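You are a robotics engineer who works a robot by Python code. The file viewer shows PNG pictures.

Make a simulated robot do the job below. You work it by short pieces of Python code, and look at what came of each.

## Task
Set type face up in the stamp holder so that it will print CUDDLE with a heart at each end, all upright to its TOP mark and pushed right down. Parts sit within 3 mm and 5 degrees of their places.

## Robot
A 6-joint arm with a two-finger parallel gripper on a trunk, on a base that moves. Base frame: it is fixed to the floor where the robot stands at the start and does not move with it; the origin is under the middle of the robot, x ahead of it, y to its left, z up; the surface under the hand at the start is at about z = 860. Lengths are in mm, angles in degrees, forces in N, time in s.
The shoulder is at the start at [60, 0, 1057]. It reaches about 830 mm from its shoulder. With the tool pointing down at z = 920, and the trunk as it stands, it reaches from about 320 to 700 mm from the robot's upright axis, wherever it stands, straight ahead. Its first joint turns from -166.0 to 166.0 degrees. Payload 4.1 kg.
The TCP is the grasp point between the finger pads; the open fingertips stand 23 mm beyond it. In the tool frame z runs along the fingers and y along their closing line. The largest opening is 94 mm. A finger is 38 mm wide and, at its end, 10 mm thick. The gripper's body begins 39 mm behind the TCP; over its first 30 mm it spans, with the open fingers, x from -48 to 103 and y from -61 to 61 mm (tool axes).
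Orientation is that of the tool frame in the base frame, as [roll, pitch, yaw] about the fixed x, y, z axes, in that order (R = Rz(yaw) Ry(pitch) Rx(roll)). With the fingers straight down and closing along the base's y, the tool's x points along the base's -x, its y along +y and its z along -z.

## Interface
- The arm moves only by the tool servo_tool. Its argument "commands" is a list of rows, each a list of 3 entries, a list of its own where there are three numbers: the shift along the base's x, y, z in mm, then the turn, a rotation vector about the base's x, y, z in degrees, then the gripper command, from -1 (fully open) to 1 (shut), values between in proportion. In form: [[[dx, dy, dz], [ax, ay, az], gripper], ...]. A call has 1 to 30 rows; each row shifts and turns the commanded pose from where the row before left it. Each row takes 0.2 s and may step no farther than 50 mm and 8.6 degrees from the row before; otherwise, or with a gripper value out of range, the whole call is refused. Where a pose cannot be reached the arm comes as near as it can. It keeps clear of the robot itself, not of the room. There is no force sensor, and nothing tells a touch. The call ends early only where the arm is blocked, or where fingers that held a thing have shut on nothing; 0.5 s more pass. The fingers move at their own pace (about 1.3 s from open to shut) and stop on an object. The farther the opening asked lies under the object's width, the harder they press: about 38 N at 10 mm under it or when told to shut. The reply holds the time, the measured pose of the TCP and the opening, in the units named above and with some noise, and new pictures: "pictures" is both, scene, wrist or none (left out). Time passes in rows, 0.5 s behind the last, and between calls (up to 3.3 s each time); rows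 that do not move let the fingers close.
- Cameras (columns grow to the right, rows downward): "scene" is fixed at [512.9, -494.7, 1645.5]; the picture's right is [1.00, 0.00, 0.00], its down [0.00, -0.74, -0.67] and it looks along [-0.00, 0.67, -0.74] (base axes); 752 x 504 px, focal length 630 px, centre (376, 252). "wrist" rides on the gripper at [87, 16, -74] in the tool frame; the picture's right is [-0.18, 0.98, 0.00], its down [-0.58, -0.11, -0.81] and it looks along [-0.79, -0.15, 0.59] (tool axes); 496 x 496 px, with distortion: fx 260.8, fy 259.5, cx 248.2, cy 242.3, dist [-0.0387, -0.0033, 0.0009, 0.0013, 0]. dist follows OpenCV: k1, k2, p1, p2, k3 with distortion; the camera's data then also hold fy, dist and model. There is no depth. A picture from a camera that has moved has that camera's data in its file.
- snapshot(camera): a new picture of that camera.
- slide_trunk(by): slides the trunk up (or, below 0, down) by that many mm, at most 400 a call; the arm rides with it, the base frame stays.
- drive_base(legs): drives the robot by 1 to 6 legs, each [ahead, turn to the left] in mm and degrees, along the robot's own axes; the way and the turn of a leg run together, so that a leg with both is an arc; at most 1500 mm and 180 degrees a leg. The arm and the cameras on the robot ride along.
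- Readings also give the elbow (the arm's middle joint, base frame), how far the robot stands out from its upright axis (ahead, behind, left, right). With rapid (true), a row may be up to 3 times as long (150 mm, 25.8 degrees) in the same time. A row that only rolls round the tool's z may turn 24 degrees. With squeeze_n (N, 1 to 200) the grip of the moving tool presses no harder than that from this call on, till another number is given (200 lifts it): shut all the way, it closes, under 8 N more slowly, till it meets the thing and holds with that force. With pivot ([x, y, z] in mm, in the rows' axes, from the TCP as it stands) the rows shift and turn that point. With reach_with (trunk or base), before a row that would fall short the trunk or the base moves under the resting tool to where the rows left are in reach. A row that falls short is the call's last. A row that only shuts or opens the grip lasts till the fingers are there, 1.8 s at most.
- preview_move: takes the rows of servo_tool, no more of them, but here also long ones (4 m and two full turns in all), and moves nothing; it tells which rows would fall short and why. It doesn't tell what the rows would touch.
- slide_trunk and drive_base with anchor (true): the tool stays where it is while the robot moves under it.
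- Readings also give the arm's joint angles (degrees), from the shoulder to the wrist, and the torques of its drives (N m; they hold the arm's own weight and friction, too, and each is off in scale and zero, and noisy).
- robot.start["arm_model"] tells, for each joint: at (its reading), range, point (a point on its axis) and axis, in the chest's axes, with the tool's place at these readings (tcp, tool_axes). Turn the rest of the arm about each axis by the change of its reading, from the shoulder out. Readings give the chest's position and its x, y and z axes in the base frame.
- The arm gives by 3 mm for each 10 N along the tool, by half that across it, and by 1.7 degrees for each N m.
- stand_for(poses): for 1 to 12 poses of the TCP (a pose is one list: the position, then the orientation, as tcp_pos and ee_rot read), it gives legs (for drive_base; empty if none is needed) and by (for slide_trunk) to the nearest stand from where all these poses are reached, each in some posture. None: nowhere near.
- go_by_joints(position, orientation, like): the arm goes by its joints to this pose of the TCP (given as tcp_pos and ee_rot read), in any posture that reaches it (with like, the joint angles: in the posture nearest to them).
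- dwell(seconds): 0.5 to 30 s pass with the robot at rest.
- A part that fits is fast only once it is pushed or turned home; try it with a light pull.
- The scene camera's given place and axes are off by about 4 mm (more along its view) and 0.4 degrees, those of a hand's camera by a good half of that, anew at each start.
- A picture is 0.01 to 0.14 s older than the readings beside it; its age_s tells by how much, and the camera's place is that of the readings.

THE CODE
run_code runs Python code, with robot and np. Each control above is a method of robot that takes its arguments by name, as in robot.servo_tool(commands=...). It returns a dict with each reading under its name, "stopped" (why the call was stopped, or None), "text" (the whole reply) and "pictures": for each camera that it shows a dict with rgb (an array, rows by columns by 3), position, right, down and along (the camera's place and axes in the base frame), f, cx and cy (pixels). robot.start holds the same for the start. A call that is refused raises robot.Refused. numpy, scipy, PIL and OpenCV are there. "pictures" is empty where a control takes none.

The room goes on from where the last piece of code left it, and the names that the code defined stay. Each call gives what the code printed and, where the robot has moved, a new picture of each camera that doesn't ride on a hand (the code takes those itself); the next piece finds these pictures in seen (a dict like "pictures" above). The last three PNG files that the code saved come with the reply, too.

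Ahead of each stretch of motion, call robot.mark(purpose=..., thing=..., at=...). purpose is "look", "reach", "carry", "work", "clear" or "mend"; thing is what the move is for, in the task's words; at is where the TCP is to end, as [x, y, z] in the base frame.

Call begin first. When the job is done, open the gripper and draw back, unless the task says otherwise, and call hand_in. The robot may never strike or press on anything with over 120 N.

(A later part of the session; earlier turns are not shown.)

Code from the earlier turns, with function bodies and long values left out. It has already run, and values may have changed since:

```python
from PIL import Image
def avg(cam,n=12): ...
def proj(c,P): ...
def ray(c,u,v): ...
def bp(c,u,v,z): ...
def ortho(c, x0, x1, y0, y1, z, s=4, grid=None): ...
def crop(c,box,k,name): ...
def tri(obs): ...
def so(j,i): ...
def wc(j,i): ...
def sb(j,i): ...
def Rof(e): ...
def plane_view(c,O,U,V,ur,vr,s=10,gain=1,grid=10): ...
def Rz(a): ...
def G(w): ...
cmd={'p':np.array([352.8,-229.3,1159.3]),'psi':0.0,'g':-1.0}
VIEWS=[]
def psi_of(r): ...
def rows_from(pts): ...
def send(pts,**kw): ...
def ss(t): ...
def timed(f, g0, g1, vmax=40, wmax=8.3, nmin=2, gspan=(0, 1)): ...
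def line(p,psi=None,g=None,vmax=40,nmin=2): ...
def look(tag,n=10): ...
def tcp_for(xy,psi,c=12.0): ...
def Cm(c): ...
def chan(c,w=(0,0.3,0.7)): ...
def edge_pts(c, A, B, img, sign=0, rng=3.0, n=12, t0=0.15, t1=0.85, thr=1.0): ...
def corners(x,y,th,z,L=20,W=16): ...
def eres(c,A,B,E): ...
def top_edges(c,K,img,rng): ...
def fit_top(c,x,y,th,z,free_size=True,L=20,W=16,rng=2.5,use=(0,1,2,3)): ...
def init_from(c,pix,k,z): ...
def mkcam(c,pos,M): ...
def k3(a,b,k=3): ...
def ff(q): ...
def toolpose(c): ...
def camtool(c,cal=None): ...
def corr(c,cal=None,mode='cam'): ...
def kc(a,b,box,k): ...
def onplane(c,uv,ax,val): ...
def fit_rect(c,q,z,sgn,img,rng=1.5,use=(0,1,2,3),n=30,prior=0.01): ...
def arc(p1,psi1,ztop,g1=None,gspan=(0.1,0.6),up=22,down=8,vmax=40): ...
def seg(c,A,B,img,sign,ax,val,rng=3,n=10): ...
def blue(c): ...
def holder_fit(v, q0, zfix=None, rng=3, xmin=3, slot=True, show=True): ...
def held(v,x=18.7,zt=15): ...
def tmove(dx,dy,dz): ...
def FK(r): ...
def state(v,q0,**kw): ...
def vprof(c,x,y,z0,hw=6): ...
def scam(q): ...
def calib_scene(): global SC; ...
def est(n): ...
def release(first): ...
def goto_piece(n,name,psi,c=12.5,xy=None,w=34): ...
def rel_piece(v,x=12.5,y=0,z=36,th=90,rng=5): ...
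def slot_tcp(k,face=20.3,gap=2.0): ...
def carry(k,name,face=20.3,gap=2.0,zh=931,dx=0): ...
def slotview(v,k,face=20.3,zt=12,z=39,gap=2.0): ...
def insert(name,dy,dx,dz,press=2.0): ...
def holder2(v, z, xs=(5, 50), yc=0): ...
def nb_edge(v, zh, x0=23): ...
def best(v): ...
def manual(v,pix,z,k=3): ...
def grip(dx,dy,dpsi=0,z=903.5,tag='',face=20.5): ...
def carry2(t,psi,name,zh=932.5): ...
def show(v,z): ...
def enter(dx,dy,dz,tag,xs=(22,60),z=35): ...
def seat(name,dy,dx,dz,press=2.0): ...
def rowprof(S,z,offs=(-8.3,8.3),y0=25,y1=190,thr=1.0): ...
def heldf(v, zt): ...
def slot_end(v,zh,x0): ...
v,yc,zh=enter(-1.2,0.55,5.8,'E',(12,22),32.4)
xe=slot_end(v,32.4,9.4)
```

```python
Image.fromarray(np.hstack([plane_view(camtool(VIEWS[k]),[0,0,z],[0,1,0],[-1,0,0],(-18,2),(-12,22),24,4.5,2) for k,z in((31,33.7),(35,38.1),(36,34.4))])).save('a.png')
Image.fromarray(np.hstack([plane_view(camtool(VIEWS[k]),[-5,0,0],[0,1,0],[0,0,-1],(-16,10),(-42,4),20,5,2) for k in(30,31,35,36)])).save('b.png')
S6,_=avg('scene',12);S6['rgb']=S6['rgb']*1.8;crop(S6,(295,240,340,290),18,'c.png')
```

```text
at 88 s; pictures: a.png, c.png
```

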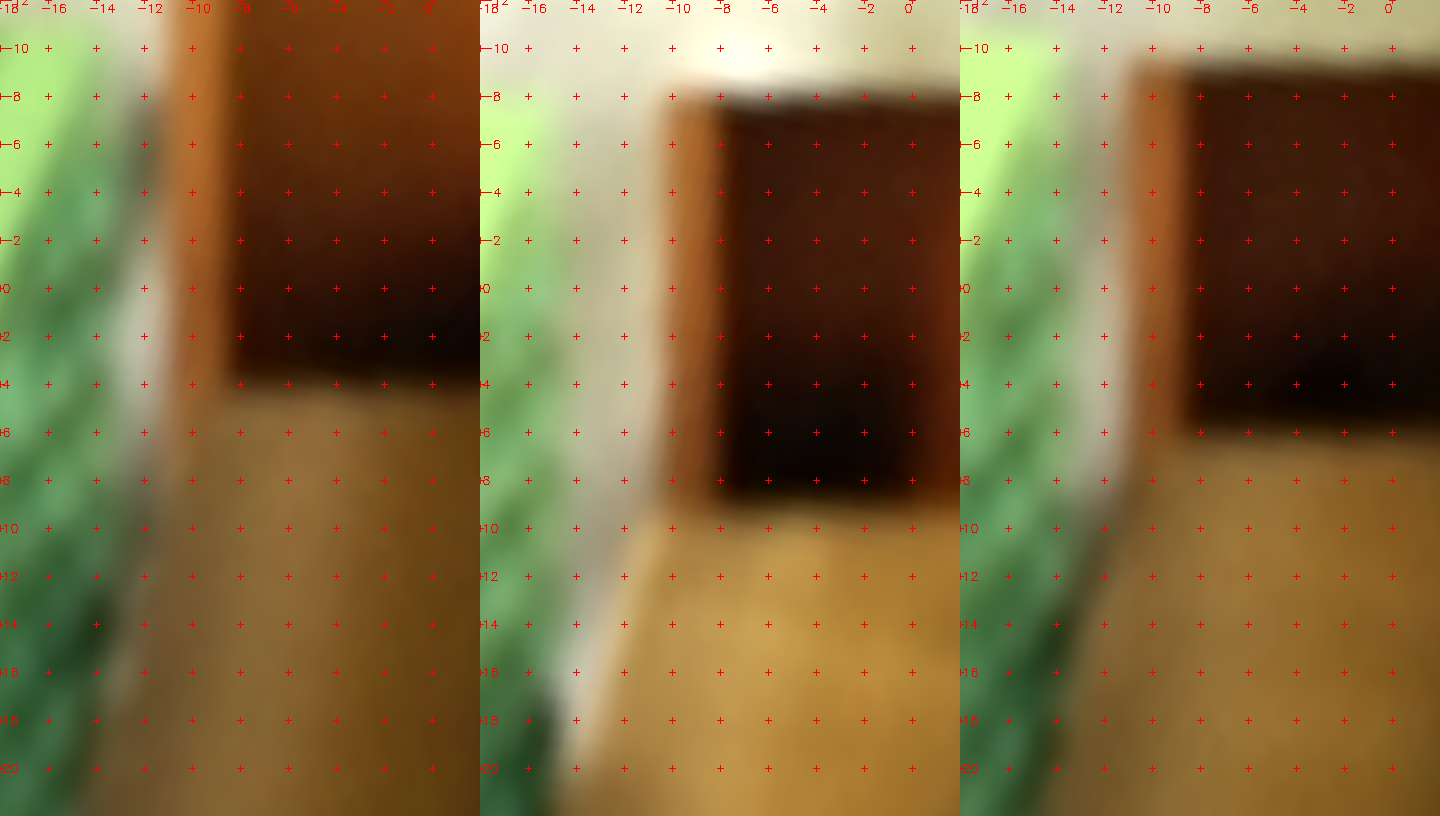

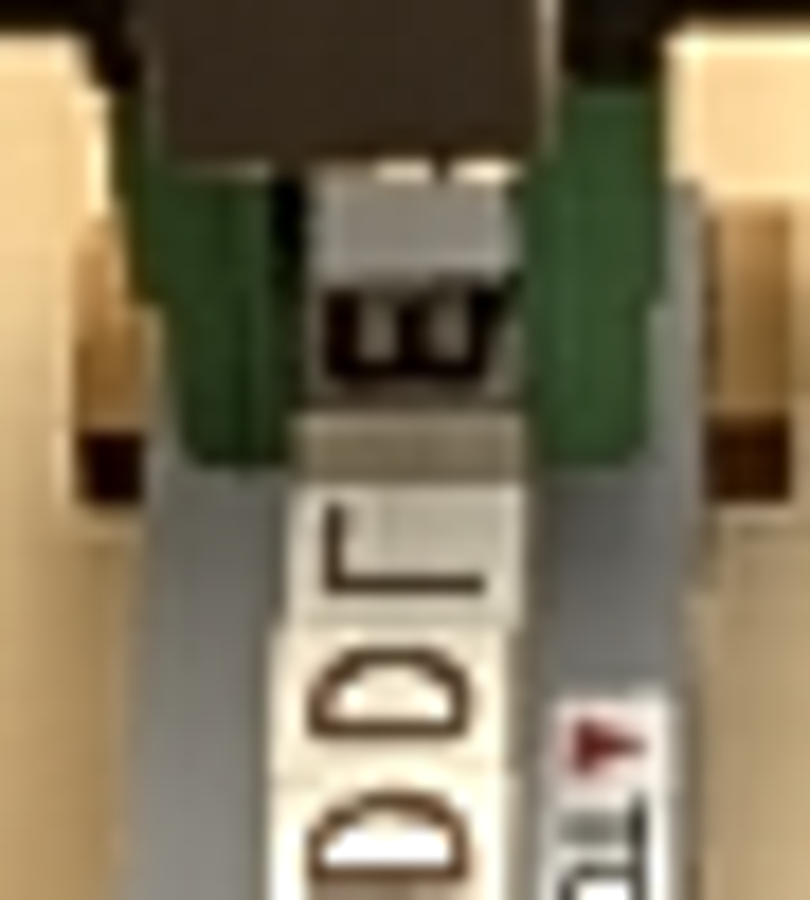

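```python
robot.mark(purpose='mend',thing='E type resting on the rim: ease it into the slot',at=[414.5,160.6,924.5])
a=cmd['psi']
r=send([(tmove(0,-0.5,-1.3),a,1),(tmove(0,-0.7,-0.6),a,1),(tmove(0,-0.7,1.0),a,1)])
v=look('E retry');print(best(v),best(v)-cmd['p']);q=holder_fit(v,[23.5,-0.1,0,best(v)[2]-892],slot=False,xmin=14);crop(v,(140,50,330,260),5,'b.png')
```

```text
n 3 cmd [414.49 160.6  924.5 ] -88.3 | got [414.9, 160.0, 924.7] [179.9, 0.1, 92.1] psi -87.90 w 18.9 stopped None t 88.5
   tq [0.38, -17.44, -1.07, -6.37, -0.01, -0.15, 0.14] chest [-0.6, -0.1, 1056.1]
view 37 E retry cam in tool [ 87.8   17.36 -74.52] sd [0. 0. 0.]
[415.37 160.5  925.02] [ 0.89 -0.09  0.52]
holder: outer end x 24.40  slot end 10.40  yc -0.42 yaw -0.13 z 33.31 res [-0.09, 0.02, -0.08] sd 0.36
at 88 s; pictures: scene, b.png
```

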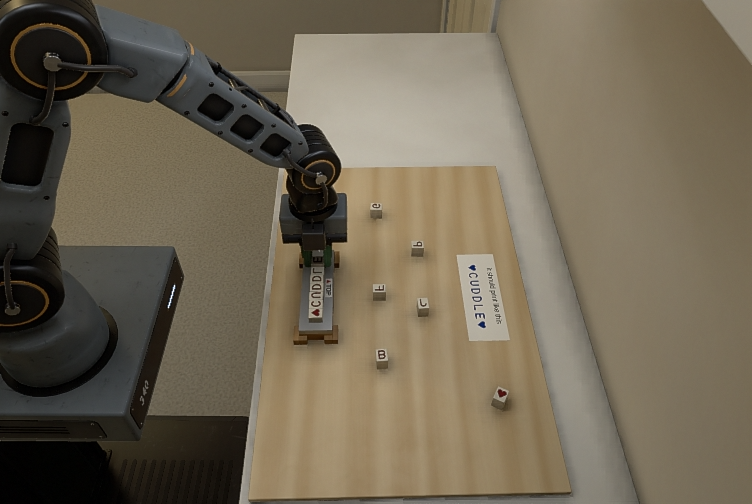

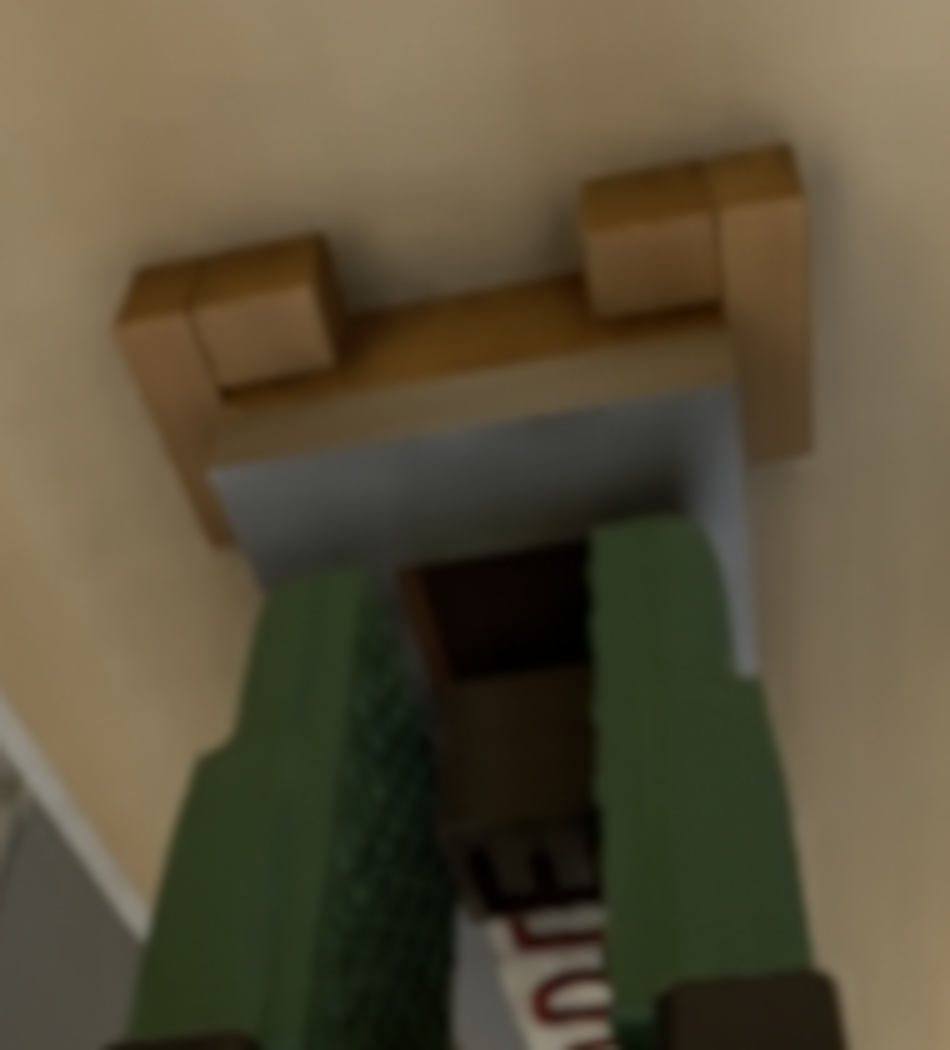

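```python
v=seat('push the E right down beside the L',-0.2,-2.6,7.1)
q=holder_fit(v,[26.6,-0.3,0,best(v)[2]-892],slot=False,xmin=17);show(v,q[3])
```

```text
n 3 cmd [414.36 157.99 915.4 ] -88.3 | got [415.6, 158.9, 918.4] [179.9, -0.1, 92.2] psi -87.80 w 18.9 stopped None t 89.2
   tq [2.94, -11.22, -0.64, -3.21, -0.76, 0.04, 0.19] chest [-1.1, 0.2, 1056.3]
view 38 push the E right down beside the L cam in tool [ 87.08  16.08 -74.62] sd [0. 0. 0.]
best [415.64 158.75 918.47] [1.27 0.76 3.07]
holder: outer end x 25.76  slot end 11.76  yc -0.34 yaw -0.56 z 26.41 res [-0.11, 0.14, -0.12] sd 0.47
at 89 s; pictures: scene, b.png, a.png, c.png
```

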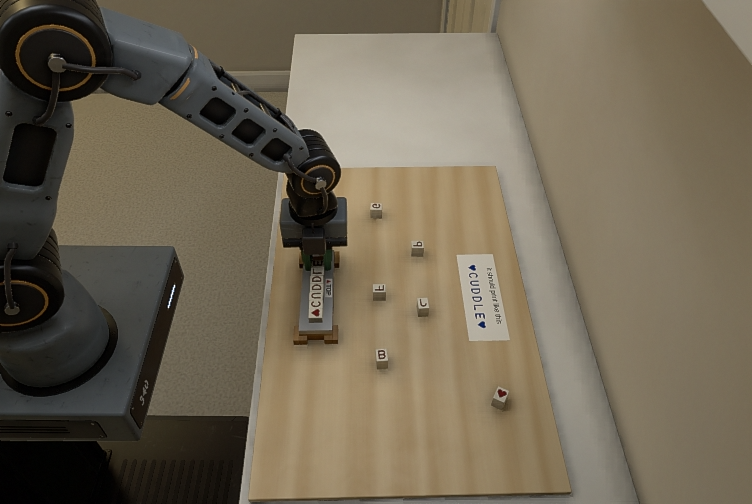

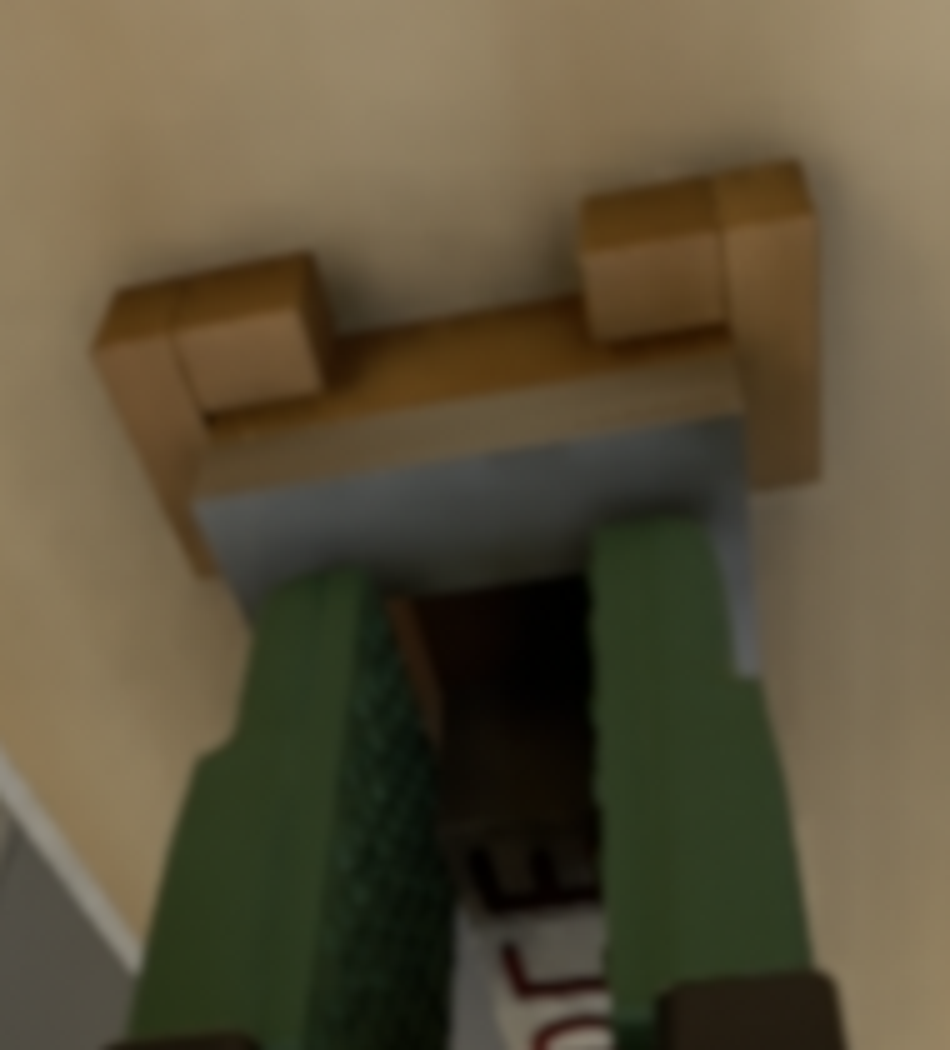

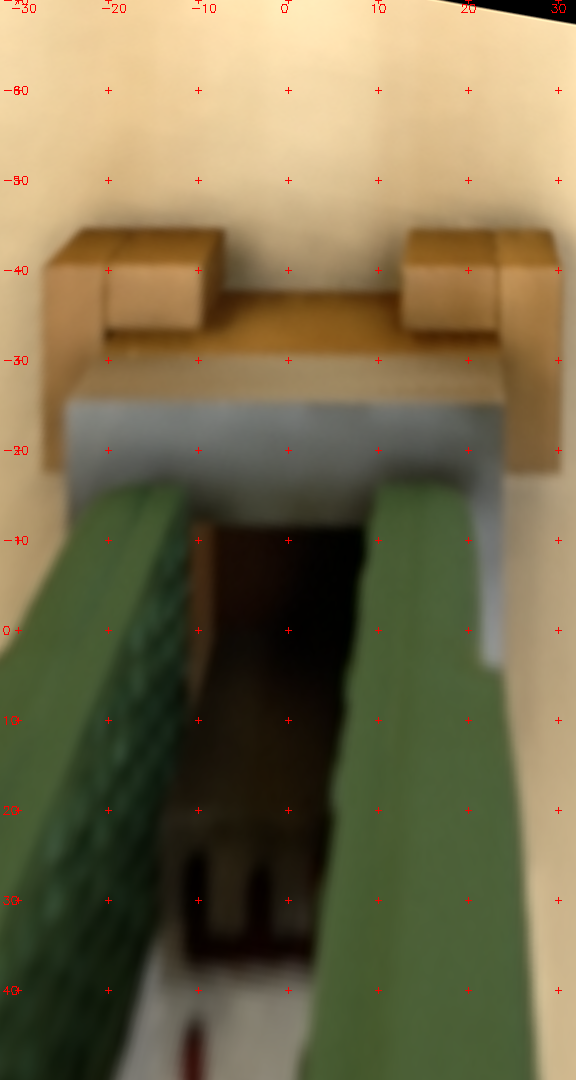

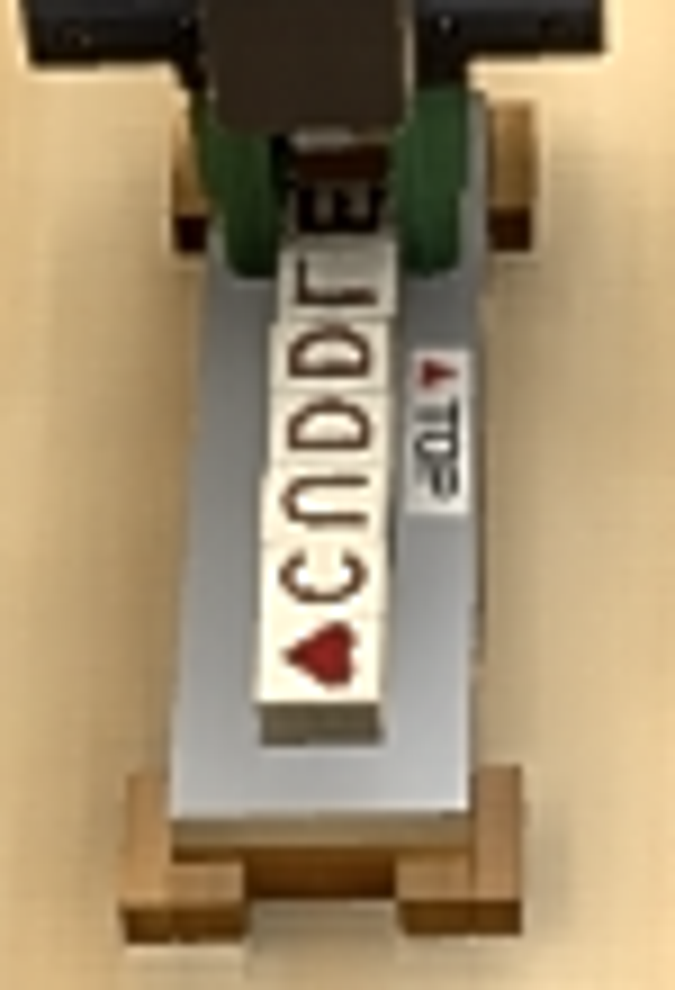

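```python
release(tmove(0.6,0,-2.7))
v=goto_piece('h1','second heart type',-28,c=-12.8,xy=(674.4-0.5,-69.4));z=best(v)[2]-890.3;print(best(v),best(v)-cmd['p'])
crop(v,(0,0,496,330),3,'a.png')
Image.fromarray(plane_view(camtool(v),[0,0,z],[0,1,0],[-1,0,0],(-30,30),(-20,40),14,1.8,5)).save('b.png')
S7,_=avg('scene',16);crop(S7,(280,240,355,350),9,'c.png')
print('rim',rowprof(S7,892,np.arange(-8,9.),thr=1.2));print('tops',rowprof(S7,906.3,thr=0.6))
```

```text
n 2 cmd [414.35 158.59 918.1 ] -88.3 | got [415.0, 158.1, 917.6] [179.9, 0.0, 92.1] psi -87.90 w 34.1 stopped None t 90.1
   tq [0.25, -18.26, -0.87, -6.02, -0.08, -0.03, 0.19] chest [-0.7, 0.0, 1056.1]
every row is in reach
n 12 cmd [662.6  -63.39 926.  ] -28.0 | got [664.2, -65.4, 925.8] [-179.7, -0.1, 152.1] psi -27.90 w 34.1 stopped None t 92.9
   tq [0.25, -30.76, -1.05, -7.56, -0.09, -0.06, 0.17] chest [-0.5, -0.2, 1056.2]
view 39 h1 hover cam in tool [ 85.45  15.65 -73.73] sd [0. 0. 0.]
[664.79 -65.7  925.73] [ 2.19 -2.31 -0.27]
rim [(30.6, 2.5), (43.5, -3.0), (53.0, 4.8), (56.3, -2.9), (66.3, 1.7), (70.5, 3.0), (72.9, -3.8), (76.4, 2.3), (79.8, -1.3), (83.1, 2.1), (85.5, -1.3), (87.2, 1.9), (89.4, -5.2), (91.8, 3.2), (94.3, 1.2), (97.0, -4.3), (99.5, 2.6), (102.5, 2.3), (105.4, -4.6), (108.7, 5.0), (111.6, -2.1), (116.3, 3.2), (118.5, -1.4), (120.3, 2.1), (122.5, -5.9), (125.0, 3.8), (130.0, -2.4), (132.5, 3.7), (134.5, -1.4), (136.4, 3.4), (138.7, -6.8), (141.5, 3.8), (150.6, -1.7), (152.8, 3.3), (155.2, -6.6), (157.9, 3.0), (168.0, -3.9), (183.1, -1.5)]
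tops [(33.2, -2.0), (39.6, -0.9), (42.6, 3.9), (57.8, -2.4), (60.0, 2.5), (63.3, 0.7), (65.3, -1.3), (73.3, -1.2), (75.9, 1.4), (89.5, -2.3), (91.7, 2.2), (94.0, -0.7), (100.4, 0.8), (103.0, -0.6), (105.9, -1.0), (108.6, 1.6), (122.3, -1.8), (124.7, 1.8), (138.4, -1.9), (140.9, 1.7), (143.6, -0.6), (150.5, -2.2), (155.4, -3.0), (158.2, 0.7), (163.9, -0.8), (180.2, -0.6)]
at 93 s; pictures: scene, a.png, b.png, c.png
```

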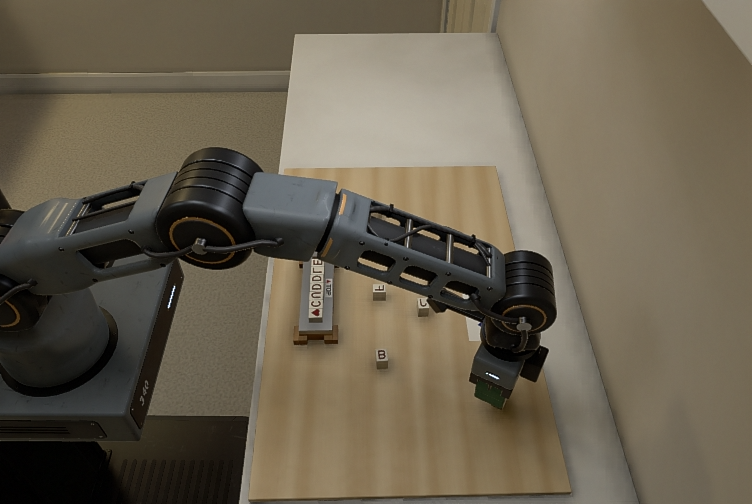

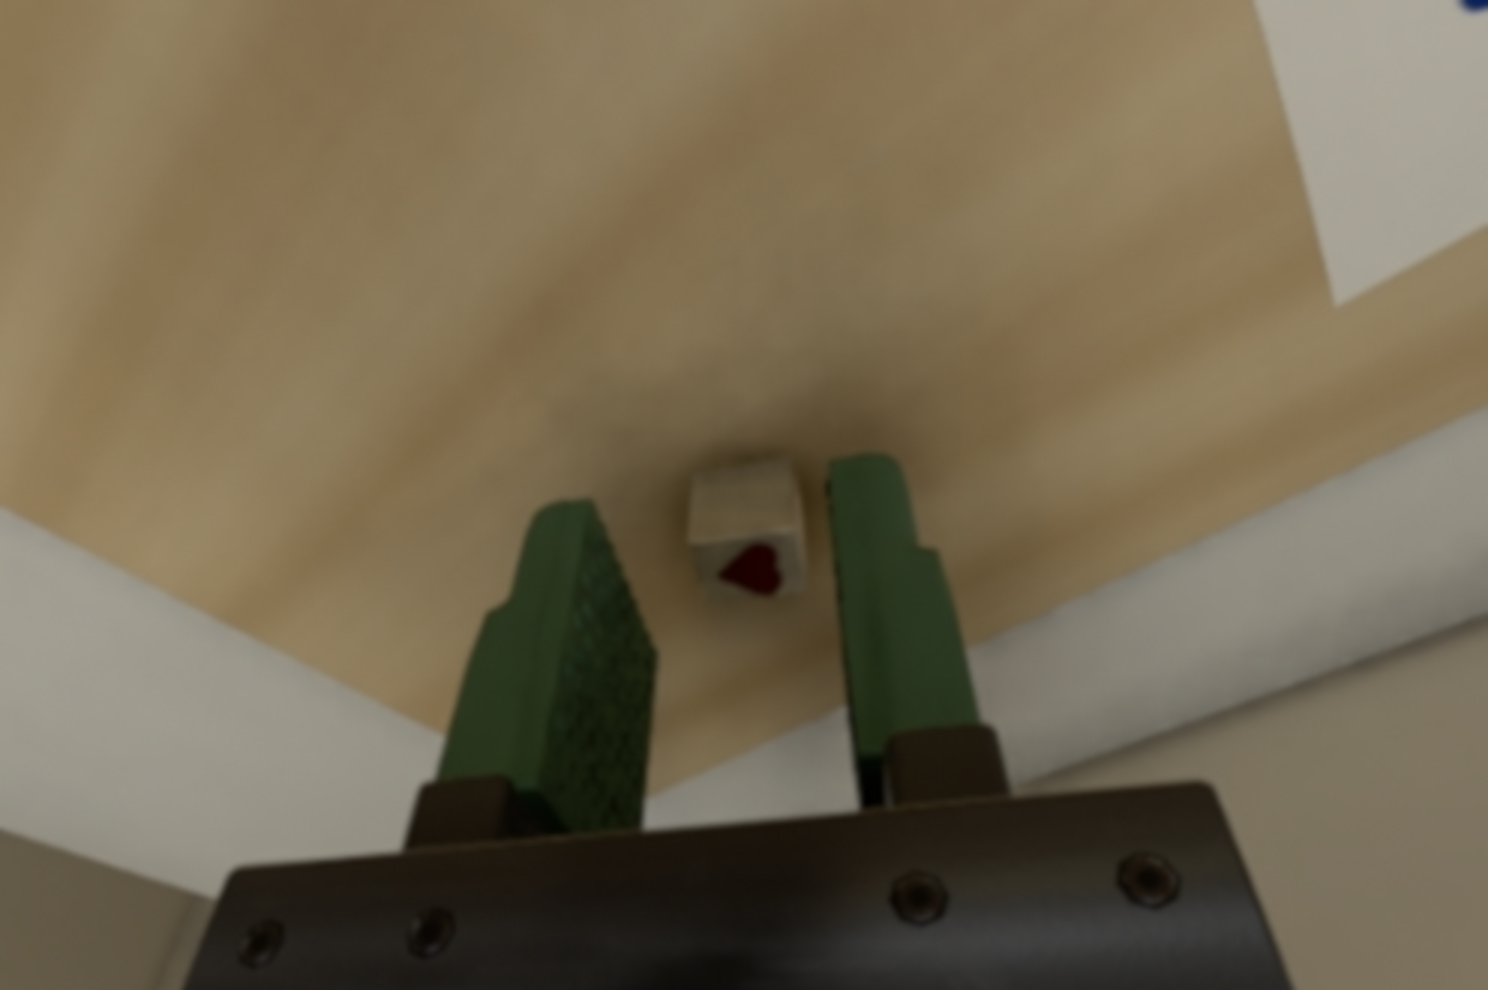

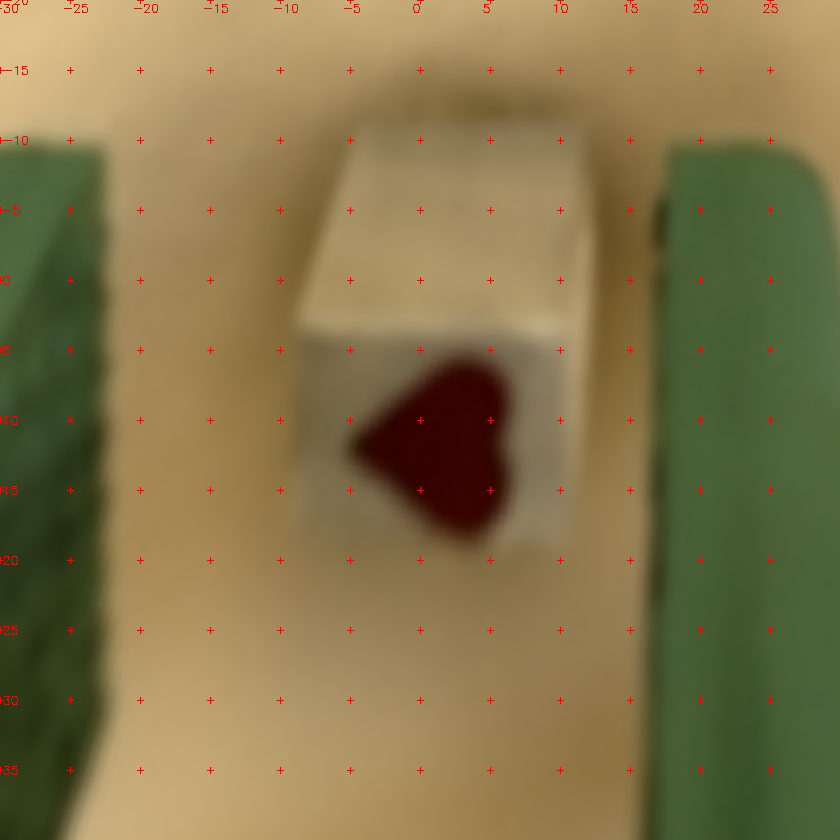

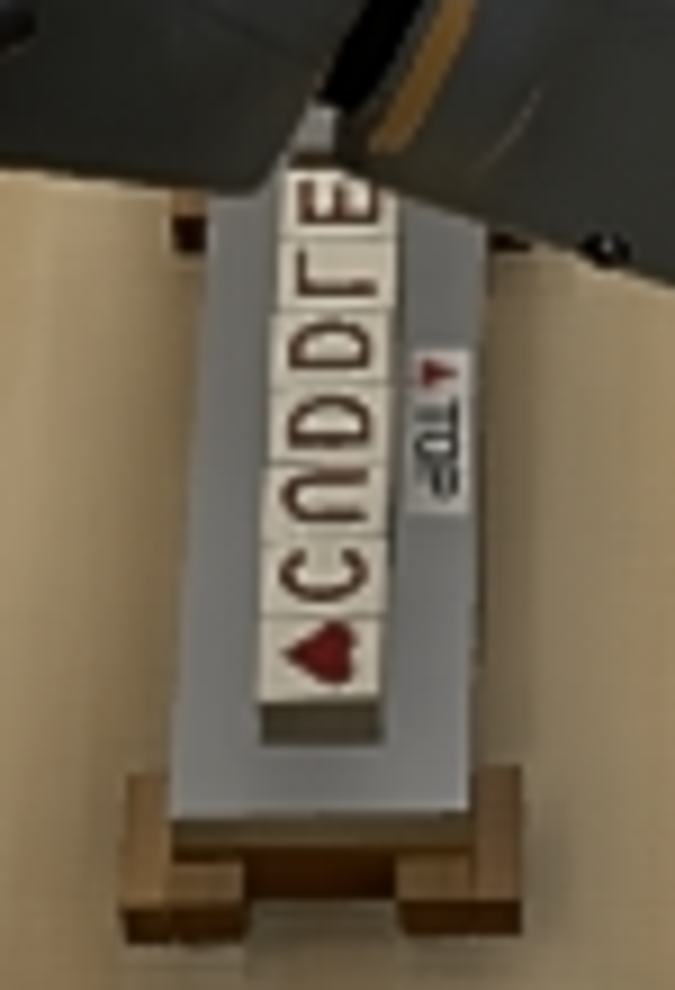

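```python
v=grip(0.6,0.5,-0.3,904.3,'h1',-5);heldf(v,best(v)[2]-890.7)
```

```text
n 4 cmd [662.3  -62.67 904.3 ] -28.3 | got [664.1, -62.4, 904.7] [180.0, -0.2, 152.1] psi -27.90 w 18.8 stopped None t 95.0
   tq [0.55, -29.66, -0.73, -7.96, -0.11, -0.09, 0.2] chest [-0.6, -0.1, 1056.1]
view 40 h1 gripped cam in tool [ 86.32  15.31 -73.7 ] sd [0. 0. 0.]
best [664.02 -62.91 904.42] [ 1.72 -0.24  0.12]
held: yl -9.65 yr 10.40 yc 0.38 yl_low -10.70 ztop 13.33 zbot 34.69
near top edge x -6.39 (top z 13.7) 8
at 95 s; pictures: scene, a.png, b.png
```

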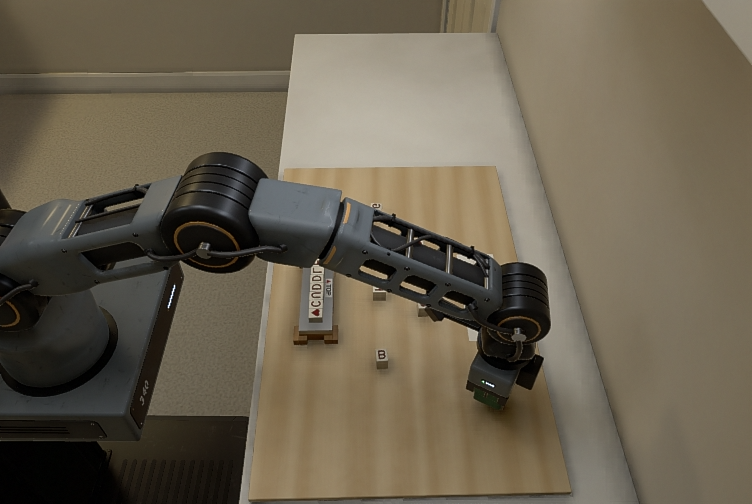

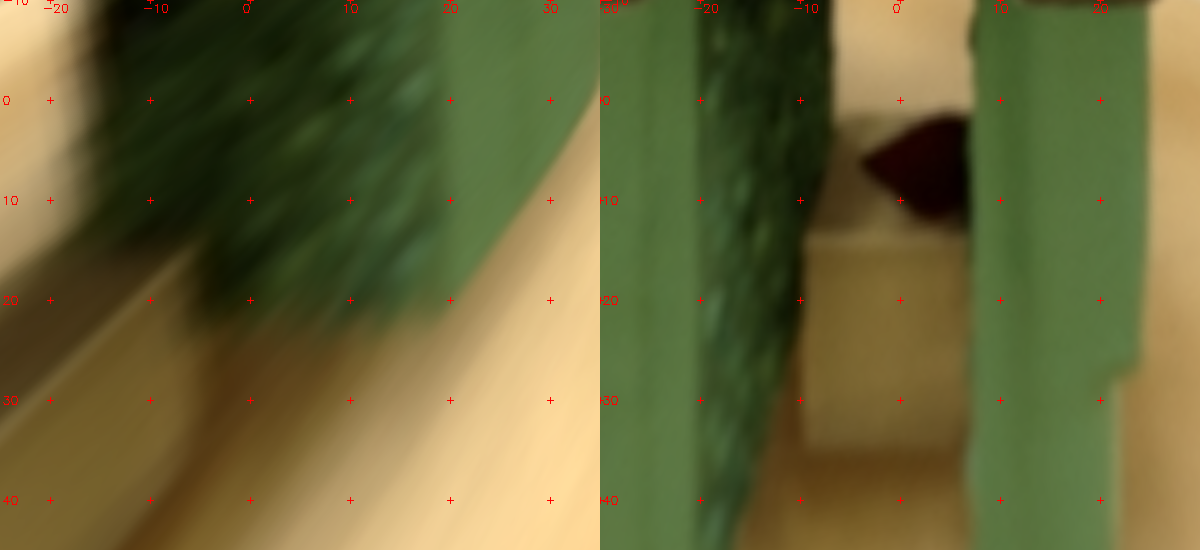

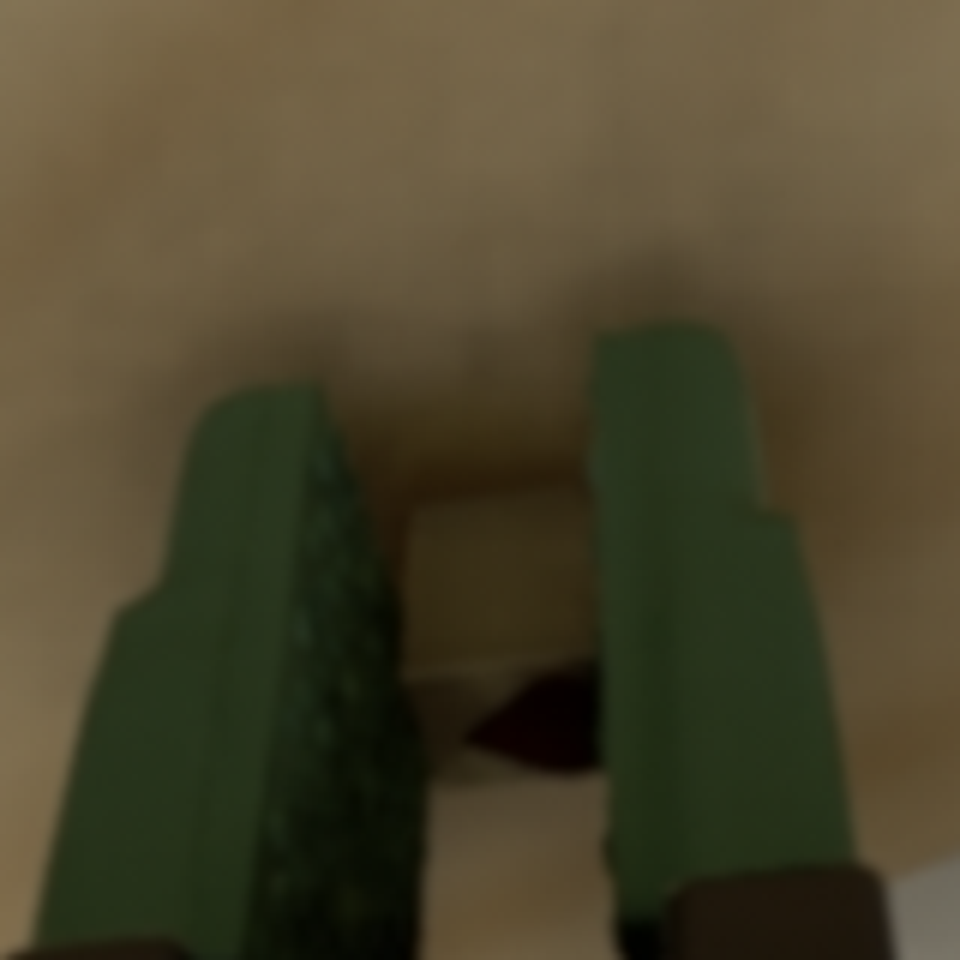

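```python
v=carry2([414.1,177.8],-88.4,'second heart type, to the left end of the stamp holder',932.2)
zh=best(v)[2]-892
def lastview(v,zh):
    crop(v,(160,110,330,260),6,'b.png')
    Image.fromarray(plane_view(camtool(v),[0,0,zh],[0,1,0],[-1,0,0],(-32,34),(-30,25),18,3.0,5)).save('a.png')
    S,_=avg('scene',8);S['rgb']=S['rgb']*1.6;crop(S,(290,230,350,300),14,'c.png')
lastview(v,zh)
```

```text
every row is in reach
n 15 cmd [414.1 177.8 932.2] -88.4 | got [414.3, 178.4, 931.7] [-179.8, 0.1, 91.7] psi -88.30 w 18.8 stopped None t 98.5
   tq [0.82, -17.37, -0.95, -6.53, 0.0, -0.14, 0.15] chest [-0.6, -0.1, 1056.1]
view 41 second heart type, to the left end of the stamp holder over slot cam in tool [ 86.63  16.03 -73.31] sd [0. 0. 0.]
best [414.51 178.38 931.41] [ 0.41  0.58 -0.79]
at 98 s; pictures: scene, b.png, a.png, c.png
```

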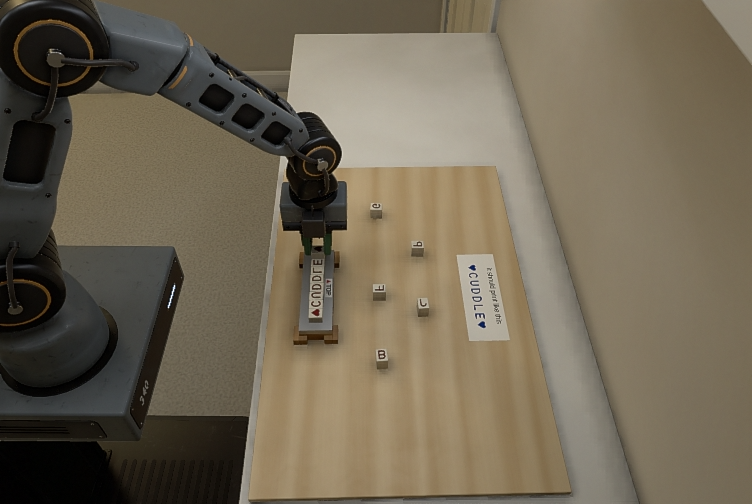

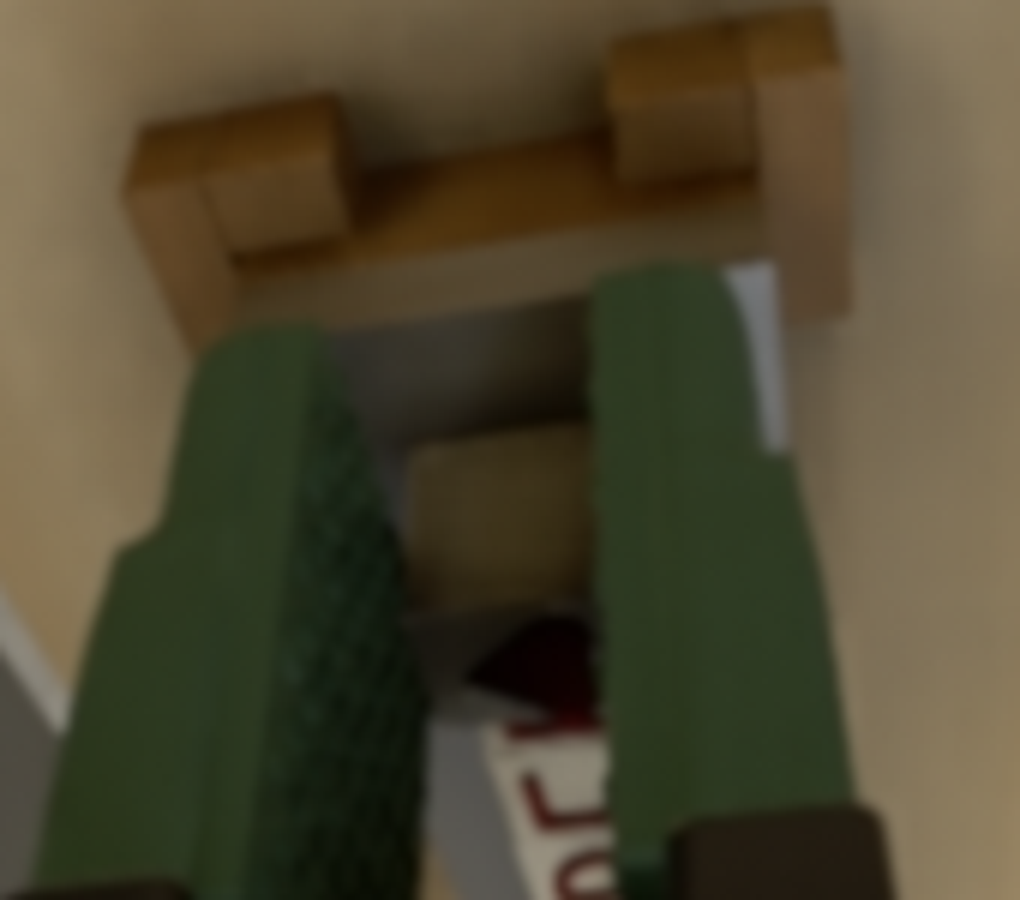

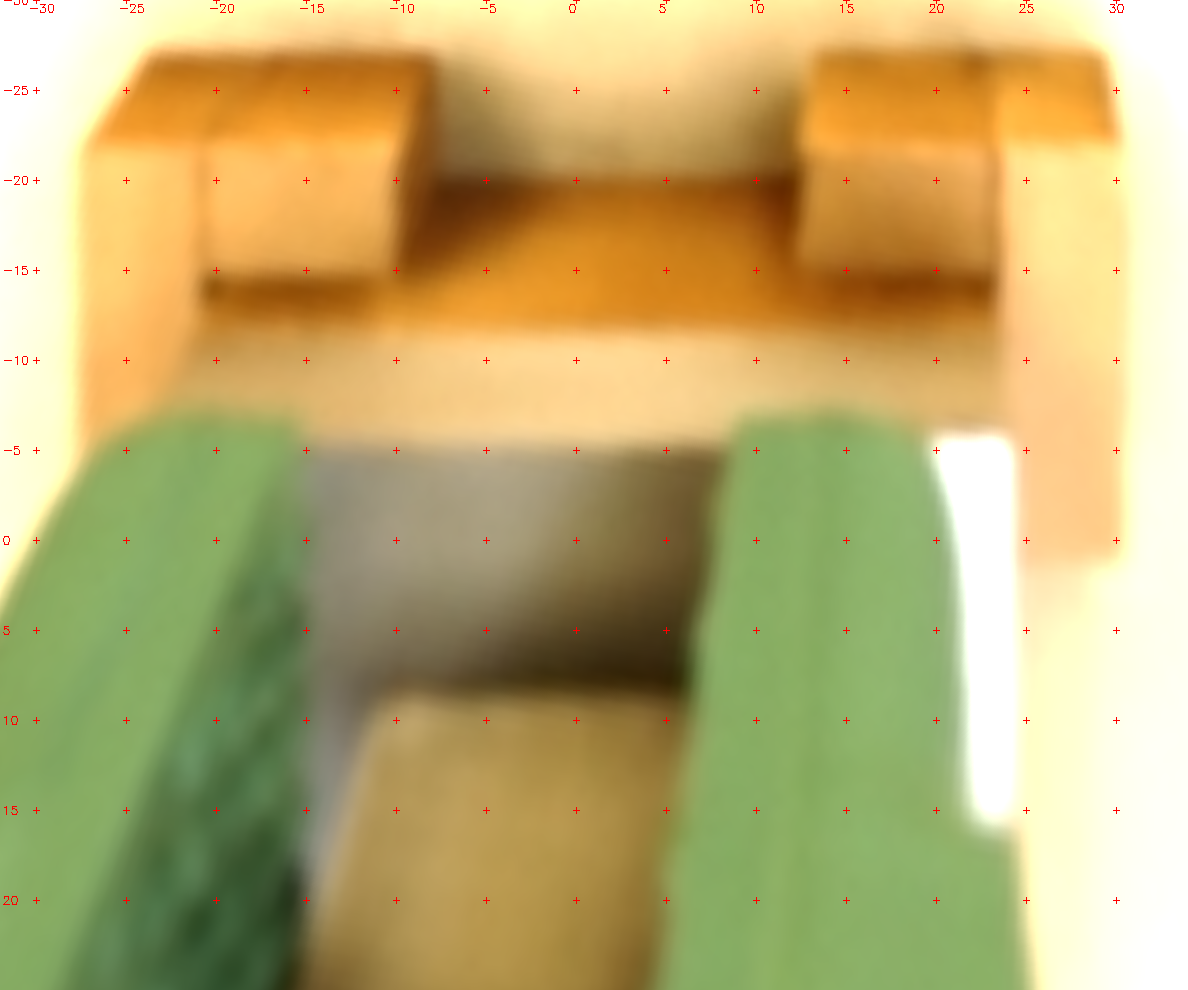

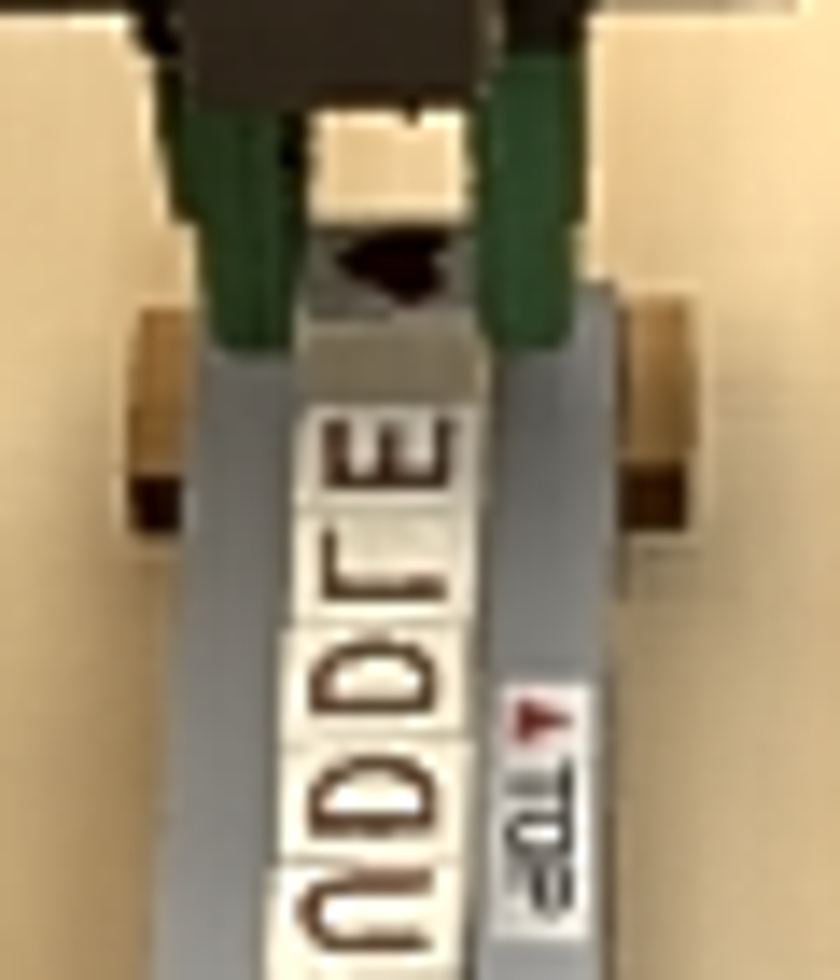

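```python
def endmeas(v,zh,xe):
    ct=camtool(v);b=blue(v);lum=chan(v,(1,1,1))/3
    yr=np.median(seg(ct,[xe-2,24.2,zh],[xe-12,24.2,zh],b,0,2,zh,2.5)[:,1])
    x1=np.median(seg(ct,[xe,-10,zh],[xe,5,zh],chan(v,(1,0,-0.5))*2,0,2,zh,4)[:,0])
    zb=zh+15
    bl=np.median(seg(ct,[xe+6,-33.7,zb],[xe-6,-33.7,zb],lum*2,0,2,zb,3)[:,1]);br=np.median(seg(ct,[xe+6,32,zb],[xe-6,32,zb],lum*2,0,2,zb,3)[:,1])
    print(v['tag'][:18],'zh %.1f yr %.2f -> yc %.2f | slot end %.2f | brackets %.2f %.2f w %.2f c %.2f'%(zh,yr,yr-24.45,x1-14,bl,br,br-bl,(bl+br)/2))
def foot(v,zf):
    ct=camtool(v);rb=chan(v,(1,0,-1))*3
    P=seg(ct,[-5,-10,zf-8],[-5,-10,zf-2],rb,0,0,-5,2.5);Q=seg(ct,[-5,-7,zf],[-5,5,zf],rb,0,0,-5,3)
    print('   foot left y %.2f bottom z %.2f'%(np.median(P[:,1]),np.median(Q[:,2])))
for k,z_,x_ in((30,40,38.9),(31,33.7,39.6),(35,38.1,22.2),(36,34.4,23.5),(37,33.2,24.4),(38,26.4,25.8),(41,39.4,5.5)): endmeas(VIEWS[k],z_,x_)
for k,z_ in((30,35),(35,33.6),(41,35.3)): foot(VIEWS[k],z_)
```

```text
Traceback (most recent call last):
  File "code59", line 13, in <module>
    for k,z_,x_ in((30,40,38.9),(31,33.7,39.6),(35,38.1,22.2),(36,34.4,23.5),(37,33.2,24.4),(38,26.4,25.8),(41,39.4,5.5)): endmeas(VIEWS[k],z_,x_)
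                                                                                                                           ~~~~~~~^^^^^^^^^^^^^^^^
  File "code59", line 4, in endmeas
    yr=np.median(seg(ct,[xe-2,24.2,zh],[xe-12,24.2,zh],b,0,2,zh,2.5)[:,1])
                 ~~~~~~~~~~~~~~~~~~~~~~~~~~~~~~~~~~~~~~~~~~~~~~~~~~~^^^^^
IndexError: too many indices for array: array is 1-dimensional, but 2 were indexed
at 98 s; pictures: none, as the robot has not moved
```

```python
def med(P,i): return np.median(P[:,i]) if len(P) else np.nan
def endmeas(v,zh,xe):
    ct=camtool(v);b=blue(v);lum=chan(v,(1,1,1))/3
    yr=med(seg(ct,[xe-2,24.2,zh],[xe-12,24.2,zh],b,0,2,zh,4),1)
    x1=med(seg(ct,[xe,-10,zh],[xe,5,zh],chan(v,(1,0,-1))*2,0,2,zh,4),0)
    zb=zh+15
    bl=med(seg(ct,[xe+6,-33.7,zb],[xe-6,-33.7,zb],lum*2,0,2,zb,4),1);br=med(seg(ct,[xe+6,32,zb],[xe-6,32,zb],lum*2,0,2,zb,4),1)
    print(v['tag'][:18],'zh %.1f yr %.2f -> yc %.2f | slot end %.2f | brackets %.2f %.2f w %.2f c %.2f'%(zh,yr,yr-24.45,x1-14,bl,br,br-bl,(bl+br)/2))
def foot(v,zf):
    ct=camtool(v);rb=chan(v,(1,0,-1))*3
    P=seg(ct,[-5,-10,zf-8],[-5,-10,zf-2],rb,0,0,-5,2.5);Q=seg(ct,[-5,-7,zf],[-5,5,zf],chan(v,(0,3,0)),0,0,-5,3)
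    print('   foot left y %.2f bottom z %.2f'%(med(P,1),med(Q,2)))
for k,z_,x_ in((30,40,38.9),(31,33.7,39.6),(35,38.1,22.2),(36,34.4,23.5),(37,33.2,24.4),(38,26.4,25.8),(41,39.4,5.5)): endmeas(VIEWS[k],z_,x_)
for k,z_ in((30,35),(35,33.6),(41,35.3)): foot(VIEWS[k],z_)
```

```text
L type, to the six zh 40.0 yr 25.45 -> yc 1.00 | slot end 24.97 | brackets -32.07 33.69 w 65.76 c 0.81
L entering zh 33.7 yr 23.85 -> yc -0.60 | slot end 25.74 | brackets -34.64 32.11 w 66.76 c -1.26
E type, to the sev zh 38.1 yr 24.48 -> yc 0.03 | slot end 7.93 | brackets -33.75 32.88 w 66.64 c -0.43
E entering zh 34.4 yr 23.79 -> yc -0.66 | slot end 9.23 | brackets -34.51 32.15 w 66.66 c -1.18
E retry zh 33.2 yr 24.00 -> yc -0.45 | slot end 10.12 | brackets -34.23 32.38 w 66.62 c -0.92
push the E right d zh 26.4 yr 23.75 -> yc -0.70 | slot end 11.41 | brackets -34.32 32.39 w 66.71 c -0.97
second heart type, zh 39.4 yr 24.09 -> yc -0.36 | slot end -8.70 | brackets -33.98 32.39 w 66.37 c -0.80
   foot left y -9.66 bottom z 34.88
   foot left y -9.74 bottom z 33.06
   foot left y -9.72 bottom z 34.92
at 98 s; pictures: none, as the robot has not moved
```

```python
a=cmd['psi']
r=send([(tmove(-3,-0.2,1.2),a,1),(tmove(-4.9,-0.2,2.0),a,1)])
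v=look('h1 beside E');print(best(v),best(v)-cmd['p']);zh=37.7;endmeas(v,zh,10);foot(v,35.3);lastview(v,zh)
```

```text
n 2 cmd [414.04 172.9  930.2 ] -88.4 | got [415.5, 173.9, 930.0] [179.9, -0.1, 91.7] psi -88.30 w 18.8 stopped None t 99.3
   tq [2.45, -16.24, -0.8, -4.84, -0.44, 0.16, 0.06] chest [-0.7, 0.2, 1056.2]
view 42 h1 beside E cam in tool [ 87.3   15.92 -74.62] sd [0. 0. 0.]
[415.3  174.1  930.05] [ 1.26  1.2  -0.15]
h1 beside E zh 37.7 yr 23.88 -> yc -0.57 | slot end -4.24 | brackets -34.25 32.10 w 66.35 c -1.08
   foot left y -9.86 bottom z 35.11
at 99 s; pictures: scene, b.png, a.png, c.png
```

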